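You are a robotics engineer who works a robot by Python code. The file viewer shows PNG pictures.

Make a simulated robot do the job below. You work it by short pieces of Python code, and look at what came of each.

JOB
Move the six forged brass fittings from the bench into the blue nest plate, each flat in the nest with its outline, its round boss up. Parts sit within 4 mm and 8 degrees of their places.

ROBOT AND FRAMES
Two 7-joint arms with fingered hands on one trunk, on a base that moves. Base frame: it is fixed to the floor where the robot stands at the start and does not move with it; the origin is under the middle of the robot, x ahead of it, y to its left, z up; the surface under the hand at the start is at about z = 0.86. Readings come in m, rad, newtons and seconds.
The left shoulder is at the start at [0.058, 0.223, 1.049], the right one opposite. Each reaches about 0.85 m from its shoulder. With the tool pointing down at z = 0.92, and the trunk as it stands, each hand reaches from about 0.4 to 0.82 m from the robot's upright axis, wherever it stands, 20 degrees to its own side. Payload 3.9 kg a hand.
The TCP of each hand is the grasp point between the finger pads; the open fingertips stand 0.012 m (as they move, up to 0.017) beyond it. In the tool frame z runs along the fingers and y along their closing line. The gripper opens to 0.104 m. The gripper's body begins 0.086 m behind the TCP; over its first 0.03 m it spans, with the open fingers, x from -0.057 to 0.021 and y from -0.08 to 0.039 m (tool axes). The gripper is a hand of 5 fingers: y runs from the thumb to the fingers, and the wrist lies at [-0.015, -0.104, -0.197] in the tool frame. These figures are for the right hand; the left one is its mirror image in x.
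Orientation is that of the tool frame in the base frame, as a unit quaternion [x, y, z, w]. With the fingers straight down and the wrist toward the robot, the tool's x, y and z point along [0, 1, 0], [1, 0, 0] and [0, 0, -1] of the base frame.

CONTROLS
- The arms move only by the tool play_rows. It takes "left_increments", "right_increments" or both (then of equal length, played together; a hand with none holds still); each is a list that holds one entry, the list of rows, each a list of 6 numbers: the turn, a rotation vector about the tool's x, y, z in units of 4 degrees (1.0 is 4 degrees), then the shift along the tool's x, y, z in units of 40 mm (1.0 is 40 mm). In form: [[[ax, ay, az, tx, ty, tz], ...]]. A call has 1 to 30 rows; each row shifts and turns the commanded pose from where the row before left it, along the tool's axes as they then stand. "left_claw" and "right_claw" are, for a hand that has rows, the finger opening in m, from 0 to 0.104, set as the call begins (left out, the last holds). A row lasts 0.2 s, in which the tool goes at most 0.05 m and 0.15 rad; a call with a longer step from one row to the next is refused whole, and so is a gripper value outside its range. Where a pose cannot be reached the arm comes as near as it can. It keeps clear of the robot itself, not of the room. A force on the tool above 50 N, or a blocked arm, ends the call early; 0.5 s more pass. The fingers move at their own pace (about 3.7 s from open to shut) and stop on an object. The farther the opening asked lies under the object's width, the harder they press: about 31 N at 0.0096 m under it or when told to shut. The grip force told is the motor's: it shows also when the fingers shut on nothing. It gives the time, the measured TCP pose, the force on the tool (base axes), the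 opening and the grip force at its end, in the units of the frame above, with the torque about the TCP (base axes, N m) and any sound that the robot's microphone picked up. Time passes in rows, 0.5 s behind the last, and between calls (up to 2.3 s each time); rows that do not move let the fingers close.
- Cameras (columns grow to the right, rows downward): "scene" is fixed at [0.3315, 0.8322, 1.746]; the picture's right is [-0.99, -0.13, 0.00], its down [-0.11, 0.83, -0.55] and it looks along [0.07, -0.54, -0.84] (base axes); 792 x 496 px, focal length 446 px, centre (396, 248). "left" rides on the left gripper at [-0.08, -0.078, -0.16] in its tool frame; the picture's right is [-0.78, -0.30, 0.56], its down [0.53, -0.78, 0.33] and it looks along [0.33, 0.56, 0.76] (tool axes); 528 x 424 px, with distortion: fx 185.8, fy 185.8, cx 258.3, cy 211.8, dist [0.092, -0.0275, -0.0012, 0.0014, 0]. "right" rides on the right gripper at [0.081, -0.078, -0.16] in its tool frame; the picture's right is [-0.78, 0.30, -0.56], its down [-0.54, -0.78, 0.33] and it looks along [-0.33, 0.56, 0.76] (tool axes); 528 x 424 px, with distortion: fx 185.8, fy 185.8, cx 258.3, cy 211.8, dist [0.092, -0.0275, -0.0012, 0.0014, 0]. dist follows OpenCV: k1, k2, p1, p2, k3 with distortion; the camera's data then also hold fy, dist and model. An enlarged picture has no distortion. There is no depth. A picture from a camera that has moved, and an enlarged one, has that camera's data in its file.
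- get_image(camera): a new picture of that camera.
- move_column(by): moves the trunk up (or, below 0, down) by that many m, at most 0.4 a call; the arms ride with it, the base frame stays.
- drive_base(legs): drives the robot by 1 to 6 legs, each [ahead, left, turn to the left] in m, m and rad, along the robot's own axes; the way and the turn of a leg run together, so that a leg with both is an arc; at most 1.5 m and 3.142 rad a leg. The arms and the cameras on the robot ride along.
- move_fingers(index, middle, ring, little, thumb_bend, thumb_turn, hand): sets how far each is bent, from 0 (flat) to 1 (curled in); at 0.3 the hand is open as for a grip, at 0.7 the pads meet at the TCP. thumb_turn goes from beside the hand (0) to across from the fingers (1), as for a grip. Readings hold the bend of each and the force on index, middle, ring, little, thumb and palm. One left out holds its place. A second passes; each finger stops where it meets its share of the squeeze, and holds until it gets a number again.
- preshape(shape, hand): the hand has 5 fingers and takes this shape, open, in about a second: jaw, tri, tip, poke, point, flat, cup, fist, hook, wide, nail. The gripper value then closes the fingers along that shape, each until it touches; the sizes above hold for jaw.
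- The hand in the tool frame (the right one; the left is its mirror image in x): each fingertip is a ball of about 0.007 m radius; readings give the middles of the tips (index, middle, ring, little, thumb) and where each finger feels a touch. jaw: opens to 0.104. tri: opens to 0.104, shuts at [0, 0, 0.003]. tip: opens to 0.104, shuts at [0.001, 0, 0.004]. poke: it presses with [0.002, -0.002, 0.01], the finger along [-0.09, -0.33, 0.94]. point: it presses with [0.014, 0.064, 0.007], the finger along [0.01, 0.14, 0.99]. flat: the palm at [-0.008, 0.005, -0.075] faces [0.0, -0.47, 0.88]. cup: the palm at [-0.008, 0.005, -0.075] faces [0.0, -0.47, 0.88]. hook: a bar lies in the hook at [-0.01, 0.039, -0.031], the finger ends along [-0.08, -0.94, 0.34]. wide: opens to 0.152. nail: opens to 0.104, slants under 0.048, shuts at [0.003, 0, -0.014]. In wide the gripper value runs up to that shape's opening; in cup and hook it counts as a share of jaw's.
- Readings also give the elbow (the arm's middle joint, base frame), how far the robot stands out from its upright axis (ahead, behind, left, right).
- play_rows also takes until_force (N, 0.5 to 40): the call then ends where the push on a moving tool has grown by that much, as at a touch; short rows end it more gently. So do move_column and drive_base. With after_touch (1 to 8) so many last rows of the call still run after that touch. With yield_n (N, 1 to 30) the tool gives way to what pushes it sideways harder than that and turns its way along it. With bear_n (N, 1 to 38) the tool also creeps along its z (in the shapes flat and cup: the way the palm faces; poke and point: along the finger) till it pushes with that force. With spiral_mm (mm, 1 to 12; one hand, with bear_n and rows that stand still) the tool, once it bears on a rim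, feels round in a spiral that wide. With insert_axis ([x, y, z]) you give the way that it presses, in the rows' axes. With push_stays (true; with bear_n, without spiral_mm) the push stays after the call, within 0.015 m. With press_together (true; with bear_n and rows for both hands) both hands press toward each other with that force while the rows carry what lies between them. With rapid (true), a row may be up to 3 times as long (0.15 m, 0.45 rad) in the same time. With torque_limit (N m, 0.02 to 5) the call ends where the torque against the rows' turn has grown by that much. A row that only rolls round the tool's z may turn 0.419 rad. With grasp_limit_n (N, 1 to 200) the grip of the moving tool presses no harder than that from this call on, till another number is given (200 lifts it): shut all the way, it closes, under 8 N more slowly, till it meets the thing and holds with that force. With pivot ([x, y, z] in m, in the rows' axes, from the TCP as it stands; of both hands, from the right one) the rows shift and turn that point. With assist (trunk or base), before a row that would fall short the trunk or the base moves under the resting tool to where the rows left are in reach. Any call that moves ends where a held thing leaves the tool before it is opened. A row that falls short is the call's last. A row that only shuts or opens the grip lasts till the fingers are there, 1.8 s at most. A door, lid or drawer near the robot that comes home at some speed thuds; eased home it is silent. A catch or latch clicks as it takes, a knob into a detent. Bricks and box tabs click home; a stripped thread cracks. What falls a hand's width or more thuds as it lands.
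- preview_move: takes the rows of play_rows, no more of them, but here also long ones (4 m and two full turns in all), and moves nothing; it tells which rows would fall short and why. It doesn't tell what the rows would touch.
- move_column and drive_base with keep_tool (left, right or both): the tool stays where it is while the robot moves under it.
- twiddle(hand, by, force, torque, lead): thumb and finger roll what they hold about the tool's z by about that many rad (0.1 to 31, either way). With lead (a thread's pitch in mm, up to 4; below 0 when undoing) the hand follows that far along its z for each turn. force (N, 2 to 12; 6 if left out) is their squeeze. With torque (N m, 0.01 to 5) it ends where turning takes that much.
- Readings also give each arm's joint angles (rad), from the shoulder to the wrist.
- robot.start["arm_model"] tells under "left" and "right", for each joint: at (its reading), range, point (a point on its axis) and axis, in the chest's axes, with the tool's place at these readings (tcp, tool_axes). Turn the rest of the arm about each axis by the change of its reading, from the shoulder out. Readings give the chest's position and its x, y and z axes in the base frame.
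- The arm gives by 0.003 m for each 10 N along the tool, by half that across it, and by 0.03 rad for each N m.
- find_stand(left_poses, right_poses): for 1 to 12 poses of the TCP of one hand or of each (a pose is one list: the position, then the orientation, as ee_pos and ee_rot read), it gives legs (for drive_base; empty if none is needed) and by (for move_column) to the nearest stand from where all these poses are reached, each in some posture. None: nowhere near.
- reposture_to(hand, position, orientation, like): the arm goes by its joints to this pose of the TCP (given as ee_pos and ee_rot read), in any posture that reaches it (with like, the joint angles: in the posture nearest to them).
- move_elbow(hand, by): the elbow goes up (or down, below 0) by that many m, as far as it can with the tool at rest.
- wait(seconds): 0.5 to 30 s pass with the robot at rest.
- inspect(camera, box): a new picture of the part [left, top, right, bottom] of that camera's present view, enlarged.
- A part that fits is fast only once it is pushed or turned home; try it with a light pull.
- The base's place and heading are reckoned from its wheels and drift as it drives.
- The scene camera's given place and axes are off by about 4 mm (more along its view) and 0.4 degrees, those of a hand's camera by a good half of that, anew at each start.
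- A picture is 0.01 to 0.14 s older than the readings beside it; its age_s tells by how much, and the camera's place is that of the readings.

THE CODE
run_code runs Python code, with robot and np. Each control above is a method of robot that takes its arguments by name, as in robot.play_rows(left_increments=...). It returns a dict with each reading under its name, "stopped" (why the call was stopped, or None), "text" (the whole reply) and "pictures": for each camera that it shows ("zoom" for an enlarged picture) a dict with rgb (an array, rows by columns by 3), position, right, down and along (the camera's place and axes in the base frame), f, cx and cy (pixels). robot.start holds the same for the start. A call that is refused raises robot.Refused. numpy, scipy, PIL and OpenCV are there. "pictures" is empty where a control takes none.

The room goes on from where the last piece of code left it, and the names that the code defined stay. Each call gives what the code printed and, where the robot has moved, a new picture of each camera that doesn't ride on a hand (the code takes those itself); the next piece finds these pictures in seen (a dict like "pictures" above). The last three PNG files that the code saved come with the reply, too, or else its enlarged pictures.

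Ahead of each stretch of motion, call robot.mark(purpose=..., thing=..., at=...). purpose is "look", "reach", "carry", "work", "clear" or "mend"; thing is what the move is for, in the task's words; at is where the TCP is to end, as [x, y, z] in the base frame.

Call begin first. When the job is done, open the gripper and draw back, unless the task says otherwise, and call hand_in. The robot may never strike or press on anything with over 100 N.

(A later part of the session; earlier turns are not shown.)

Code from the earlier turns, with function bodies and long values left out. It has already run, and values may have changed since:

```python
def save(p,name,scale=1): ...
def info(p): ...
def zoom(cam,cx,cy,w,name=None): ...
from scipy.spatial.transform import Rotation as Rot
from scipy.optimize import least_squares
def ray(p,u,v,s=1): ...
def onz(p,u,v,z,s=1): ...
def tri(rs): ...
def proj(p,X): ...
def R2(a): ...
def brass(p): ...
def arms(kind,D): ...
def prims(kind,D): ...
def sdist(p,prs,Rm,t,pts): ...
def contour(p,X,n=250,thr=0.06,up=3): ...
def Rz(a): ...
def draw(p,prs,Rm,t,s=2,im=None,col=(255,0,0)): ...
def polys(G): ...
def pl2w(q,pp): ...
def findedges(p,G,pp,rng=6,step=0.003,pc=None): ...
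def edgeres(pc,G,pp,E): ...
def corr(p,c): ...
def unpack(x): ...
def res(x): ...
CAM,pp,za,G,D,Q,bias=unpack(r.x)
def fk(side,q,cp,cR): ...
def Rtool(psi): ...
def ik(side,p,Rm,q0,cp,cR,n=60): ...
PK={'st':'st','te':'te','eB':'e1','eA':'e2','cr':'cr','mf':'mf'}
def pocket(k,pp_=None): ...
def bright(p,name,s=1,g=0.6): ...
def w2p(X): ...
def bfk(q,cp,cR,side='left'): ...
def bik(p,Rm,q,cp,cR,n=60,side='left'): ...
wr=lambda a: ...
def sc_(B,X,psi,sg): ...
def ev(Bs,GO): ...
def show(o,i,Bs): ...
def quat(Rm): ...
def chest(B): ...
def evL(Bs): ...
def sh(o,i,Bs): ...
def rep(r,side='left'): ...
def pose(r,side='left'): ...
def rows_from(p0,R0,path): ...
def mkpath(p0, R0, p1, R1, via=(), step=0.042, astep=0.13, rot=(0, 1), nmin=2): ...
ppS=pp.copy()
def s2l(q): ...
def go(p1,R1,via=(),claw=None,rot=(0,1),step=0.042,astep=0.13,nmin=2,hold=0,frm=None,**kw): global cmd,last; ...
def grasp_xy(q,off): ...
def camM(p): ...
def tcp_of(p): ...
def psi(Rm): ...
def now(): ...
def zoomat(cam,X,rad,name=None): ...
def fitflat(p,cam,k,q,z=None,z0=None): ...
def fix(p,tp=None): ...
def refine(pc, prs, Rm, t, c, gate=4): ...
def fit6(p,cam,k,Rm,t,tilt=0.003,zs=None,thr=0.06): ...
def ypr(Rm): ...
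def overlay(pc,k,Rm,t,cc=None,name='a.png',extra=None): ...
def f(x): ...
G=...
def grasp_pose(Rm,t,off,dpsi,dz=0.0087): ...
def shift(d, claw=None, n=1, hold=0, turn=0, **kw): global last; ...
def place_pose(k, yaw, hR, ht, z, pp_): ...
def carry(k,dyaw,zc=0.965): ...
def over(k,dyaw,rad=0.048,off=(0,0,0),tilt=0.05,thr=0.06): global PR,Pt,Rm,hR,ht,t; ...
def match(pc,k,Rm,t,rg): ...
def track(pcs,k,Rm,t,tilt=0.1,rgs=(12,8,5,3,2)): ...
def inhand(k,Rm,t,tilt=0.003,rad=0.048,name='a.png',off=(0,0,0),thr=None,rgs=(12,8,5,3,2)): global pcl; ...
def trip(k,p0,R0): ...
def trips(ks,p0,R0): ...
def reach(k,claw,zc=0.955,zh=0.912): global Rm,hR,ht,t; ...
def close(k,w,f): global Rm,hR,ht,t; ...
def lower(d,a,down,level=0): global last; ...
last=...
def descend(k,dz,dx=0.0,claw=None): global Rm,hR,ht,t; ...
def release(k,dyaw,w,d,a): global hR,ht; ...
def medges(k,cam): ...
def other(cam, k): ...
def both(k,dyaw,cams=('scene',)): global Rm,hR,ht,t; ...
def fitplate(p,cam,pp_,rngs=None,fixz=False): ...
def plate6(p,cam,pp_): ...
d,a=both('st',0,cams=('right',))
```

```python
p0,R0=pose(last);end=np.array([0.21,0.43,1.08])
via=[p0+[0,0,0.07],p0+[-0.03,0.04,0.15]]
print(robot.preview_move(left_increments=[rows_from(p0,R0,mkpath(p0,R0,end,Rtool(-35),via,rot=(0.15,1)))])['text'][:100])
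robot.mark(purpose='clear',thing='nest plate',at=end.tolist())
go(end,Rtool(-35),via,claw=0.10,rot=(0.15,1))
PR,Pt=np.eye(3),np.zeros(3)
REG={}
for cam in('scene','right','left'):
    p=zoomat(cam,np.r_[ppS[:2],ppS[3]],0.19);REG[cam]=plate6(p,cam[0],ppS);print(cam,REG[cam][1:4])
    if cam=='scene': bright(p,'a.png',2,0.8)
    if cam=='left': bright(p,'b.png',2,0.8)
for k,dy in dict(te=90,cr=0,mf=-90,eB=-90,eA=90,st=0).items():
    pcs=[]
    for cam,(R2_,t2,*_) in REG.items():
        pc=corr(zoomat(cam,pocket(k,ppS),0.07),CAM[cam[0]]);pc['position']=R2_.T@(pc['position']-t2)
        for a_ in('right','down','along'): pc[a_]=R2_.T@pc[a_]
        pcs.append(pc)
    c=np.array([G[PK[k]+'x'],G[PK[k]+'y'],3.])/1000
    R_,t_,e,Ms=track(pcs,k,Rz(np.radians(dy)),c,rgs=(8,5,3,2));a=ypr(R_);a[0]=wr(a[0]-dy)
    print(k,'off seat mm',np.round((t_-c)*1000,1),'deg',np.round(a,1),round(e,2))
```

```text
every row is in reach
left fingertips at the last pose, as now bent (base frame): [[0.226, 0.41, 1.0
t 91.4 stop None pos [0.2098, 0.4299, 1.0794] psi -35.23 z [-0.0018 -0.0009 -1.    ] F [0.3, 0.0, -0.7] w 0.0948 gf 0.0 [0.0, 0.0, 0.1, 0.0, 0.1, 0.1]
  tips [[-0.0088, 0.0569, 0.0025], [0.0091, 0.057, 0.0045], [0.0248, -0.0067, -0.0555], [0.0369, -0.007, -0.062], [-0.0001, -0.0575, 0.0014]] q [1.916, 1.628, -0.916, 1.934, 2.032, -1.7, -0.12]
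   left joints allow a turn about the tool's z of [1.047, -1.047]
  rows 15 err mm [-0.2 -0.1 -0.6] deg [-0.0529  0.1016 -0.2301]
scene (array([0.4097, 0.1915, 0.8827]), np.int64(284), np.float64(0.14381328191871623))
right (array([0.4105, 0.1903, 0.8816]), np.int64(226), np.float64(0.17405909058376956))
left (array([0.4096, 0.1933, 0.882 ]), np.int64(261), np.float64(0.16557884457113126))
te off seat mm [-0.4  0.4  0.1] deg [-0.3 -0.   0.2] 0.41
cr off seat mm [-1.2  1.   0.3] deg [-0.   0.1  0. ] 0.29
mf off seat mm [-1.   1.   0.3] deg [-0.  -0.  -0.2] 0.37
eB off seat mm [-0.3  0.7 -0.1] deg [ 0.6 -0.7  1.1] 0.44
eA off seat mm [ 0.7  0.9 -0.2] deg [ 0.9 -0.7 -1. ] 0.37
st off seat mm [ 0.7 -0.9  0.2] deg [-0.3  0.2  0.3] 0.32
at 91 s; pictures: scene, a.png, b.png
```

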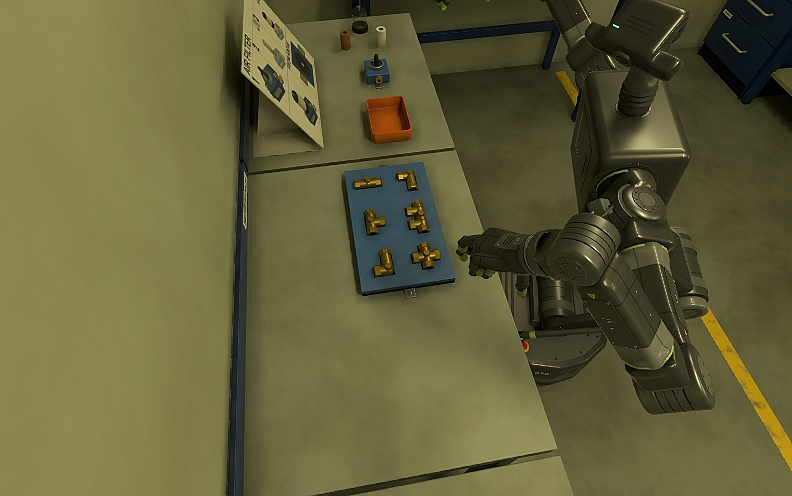

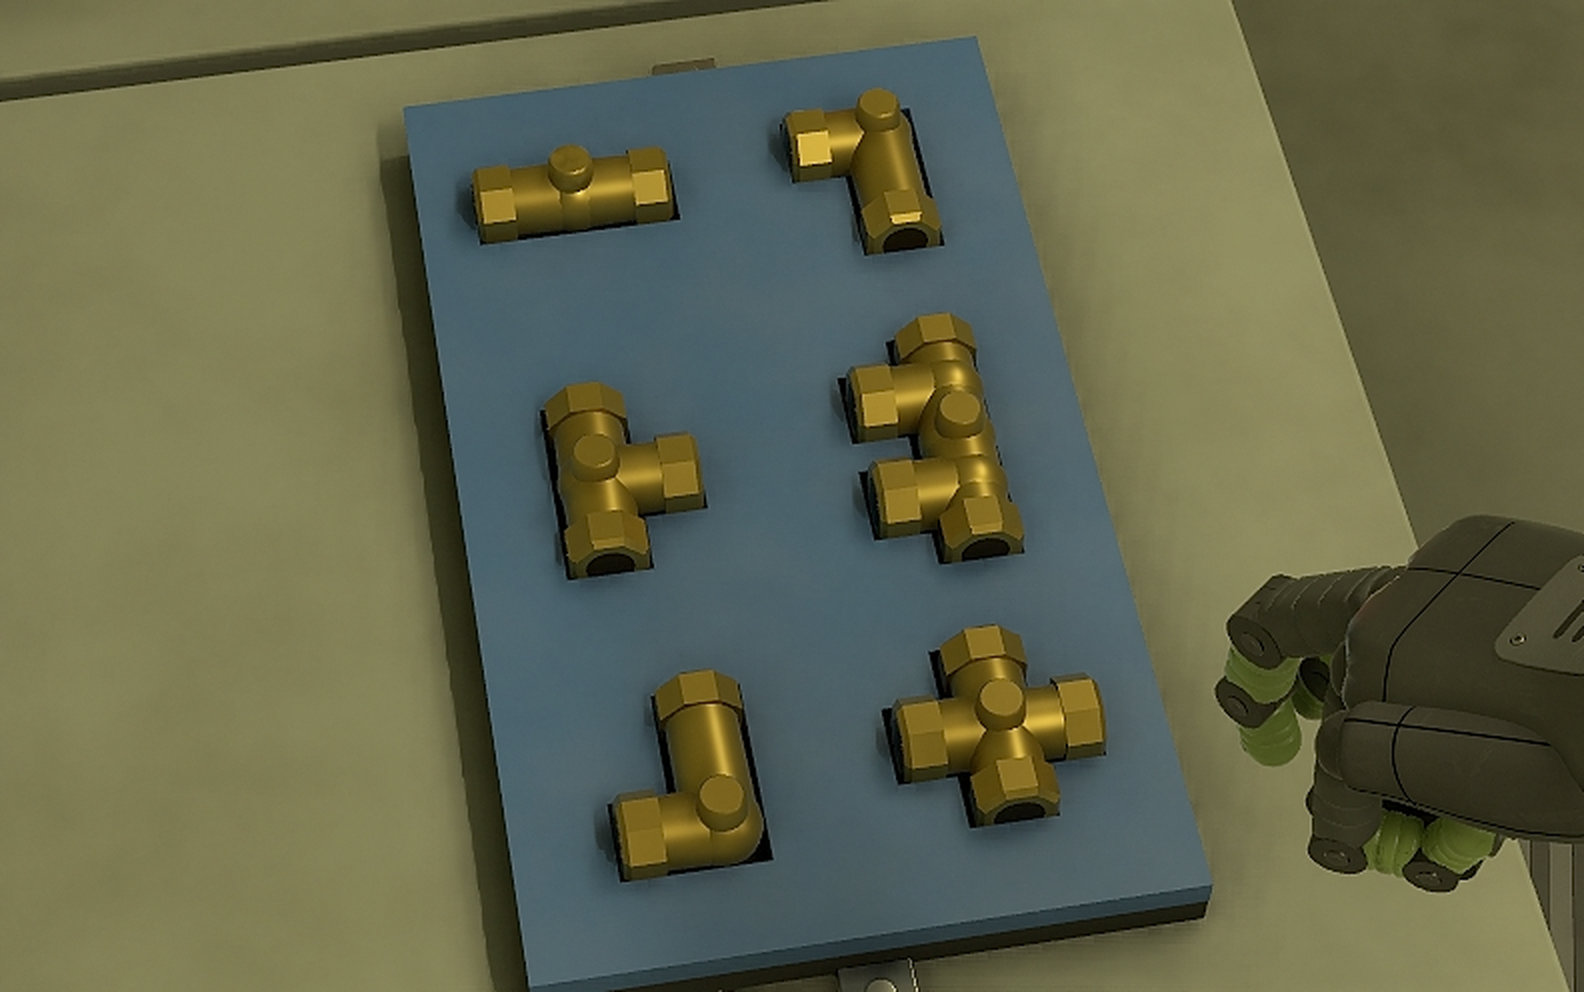

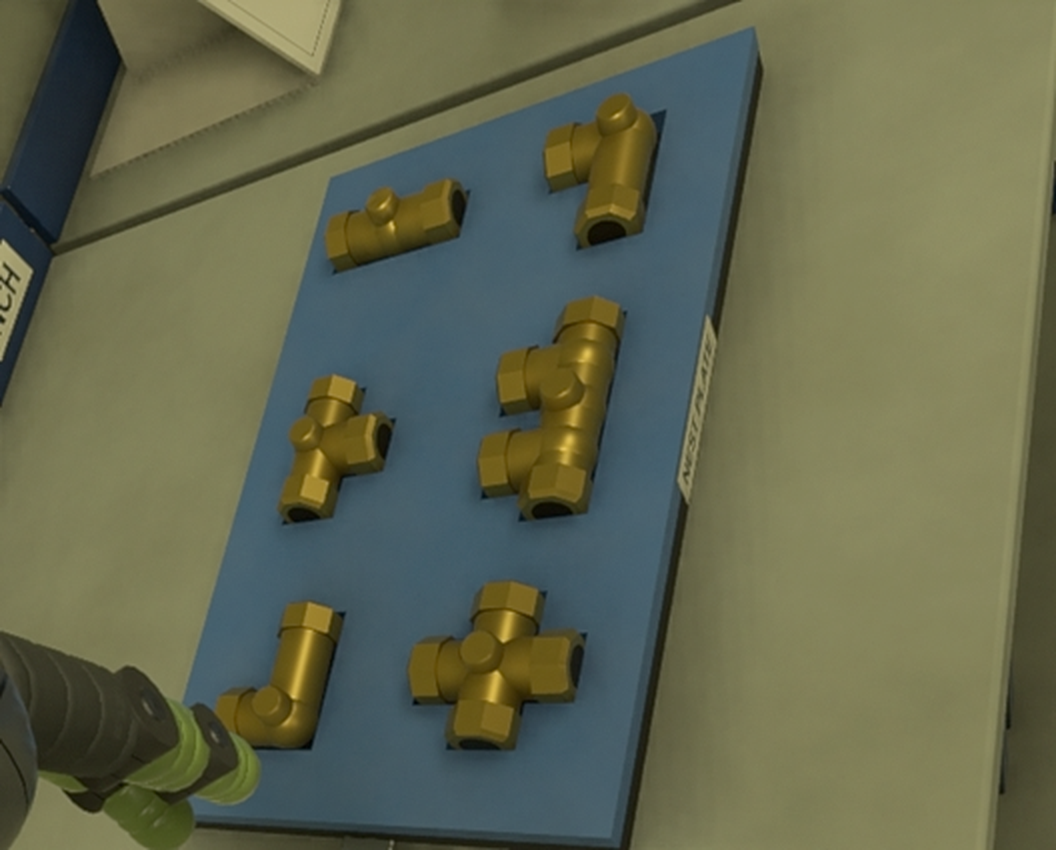

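Request:
hand_in()

```text
Handed in.
```

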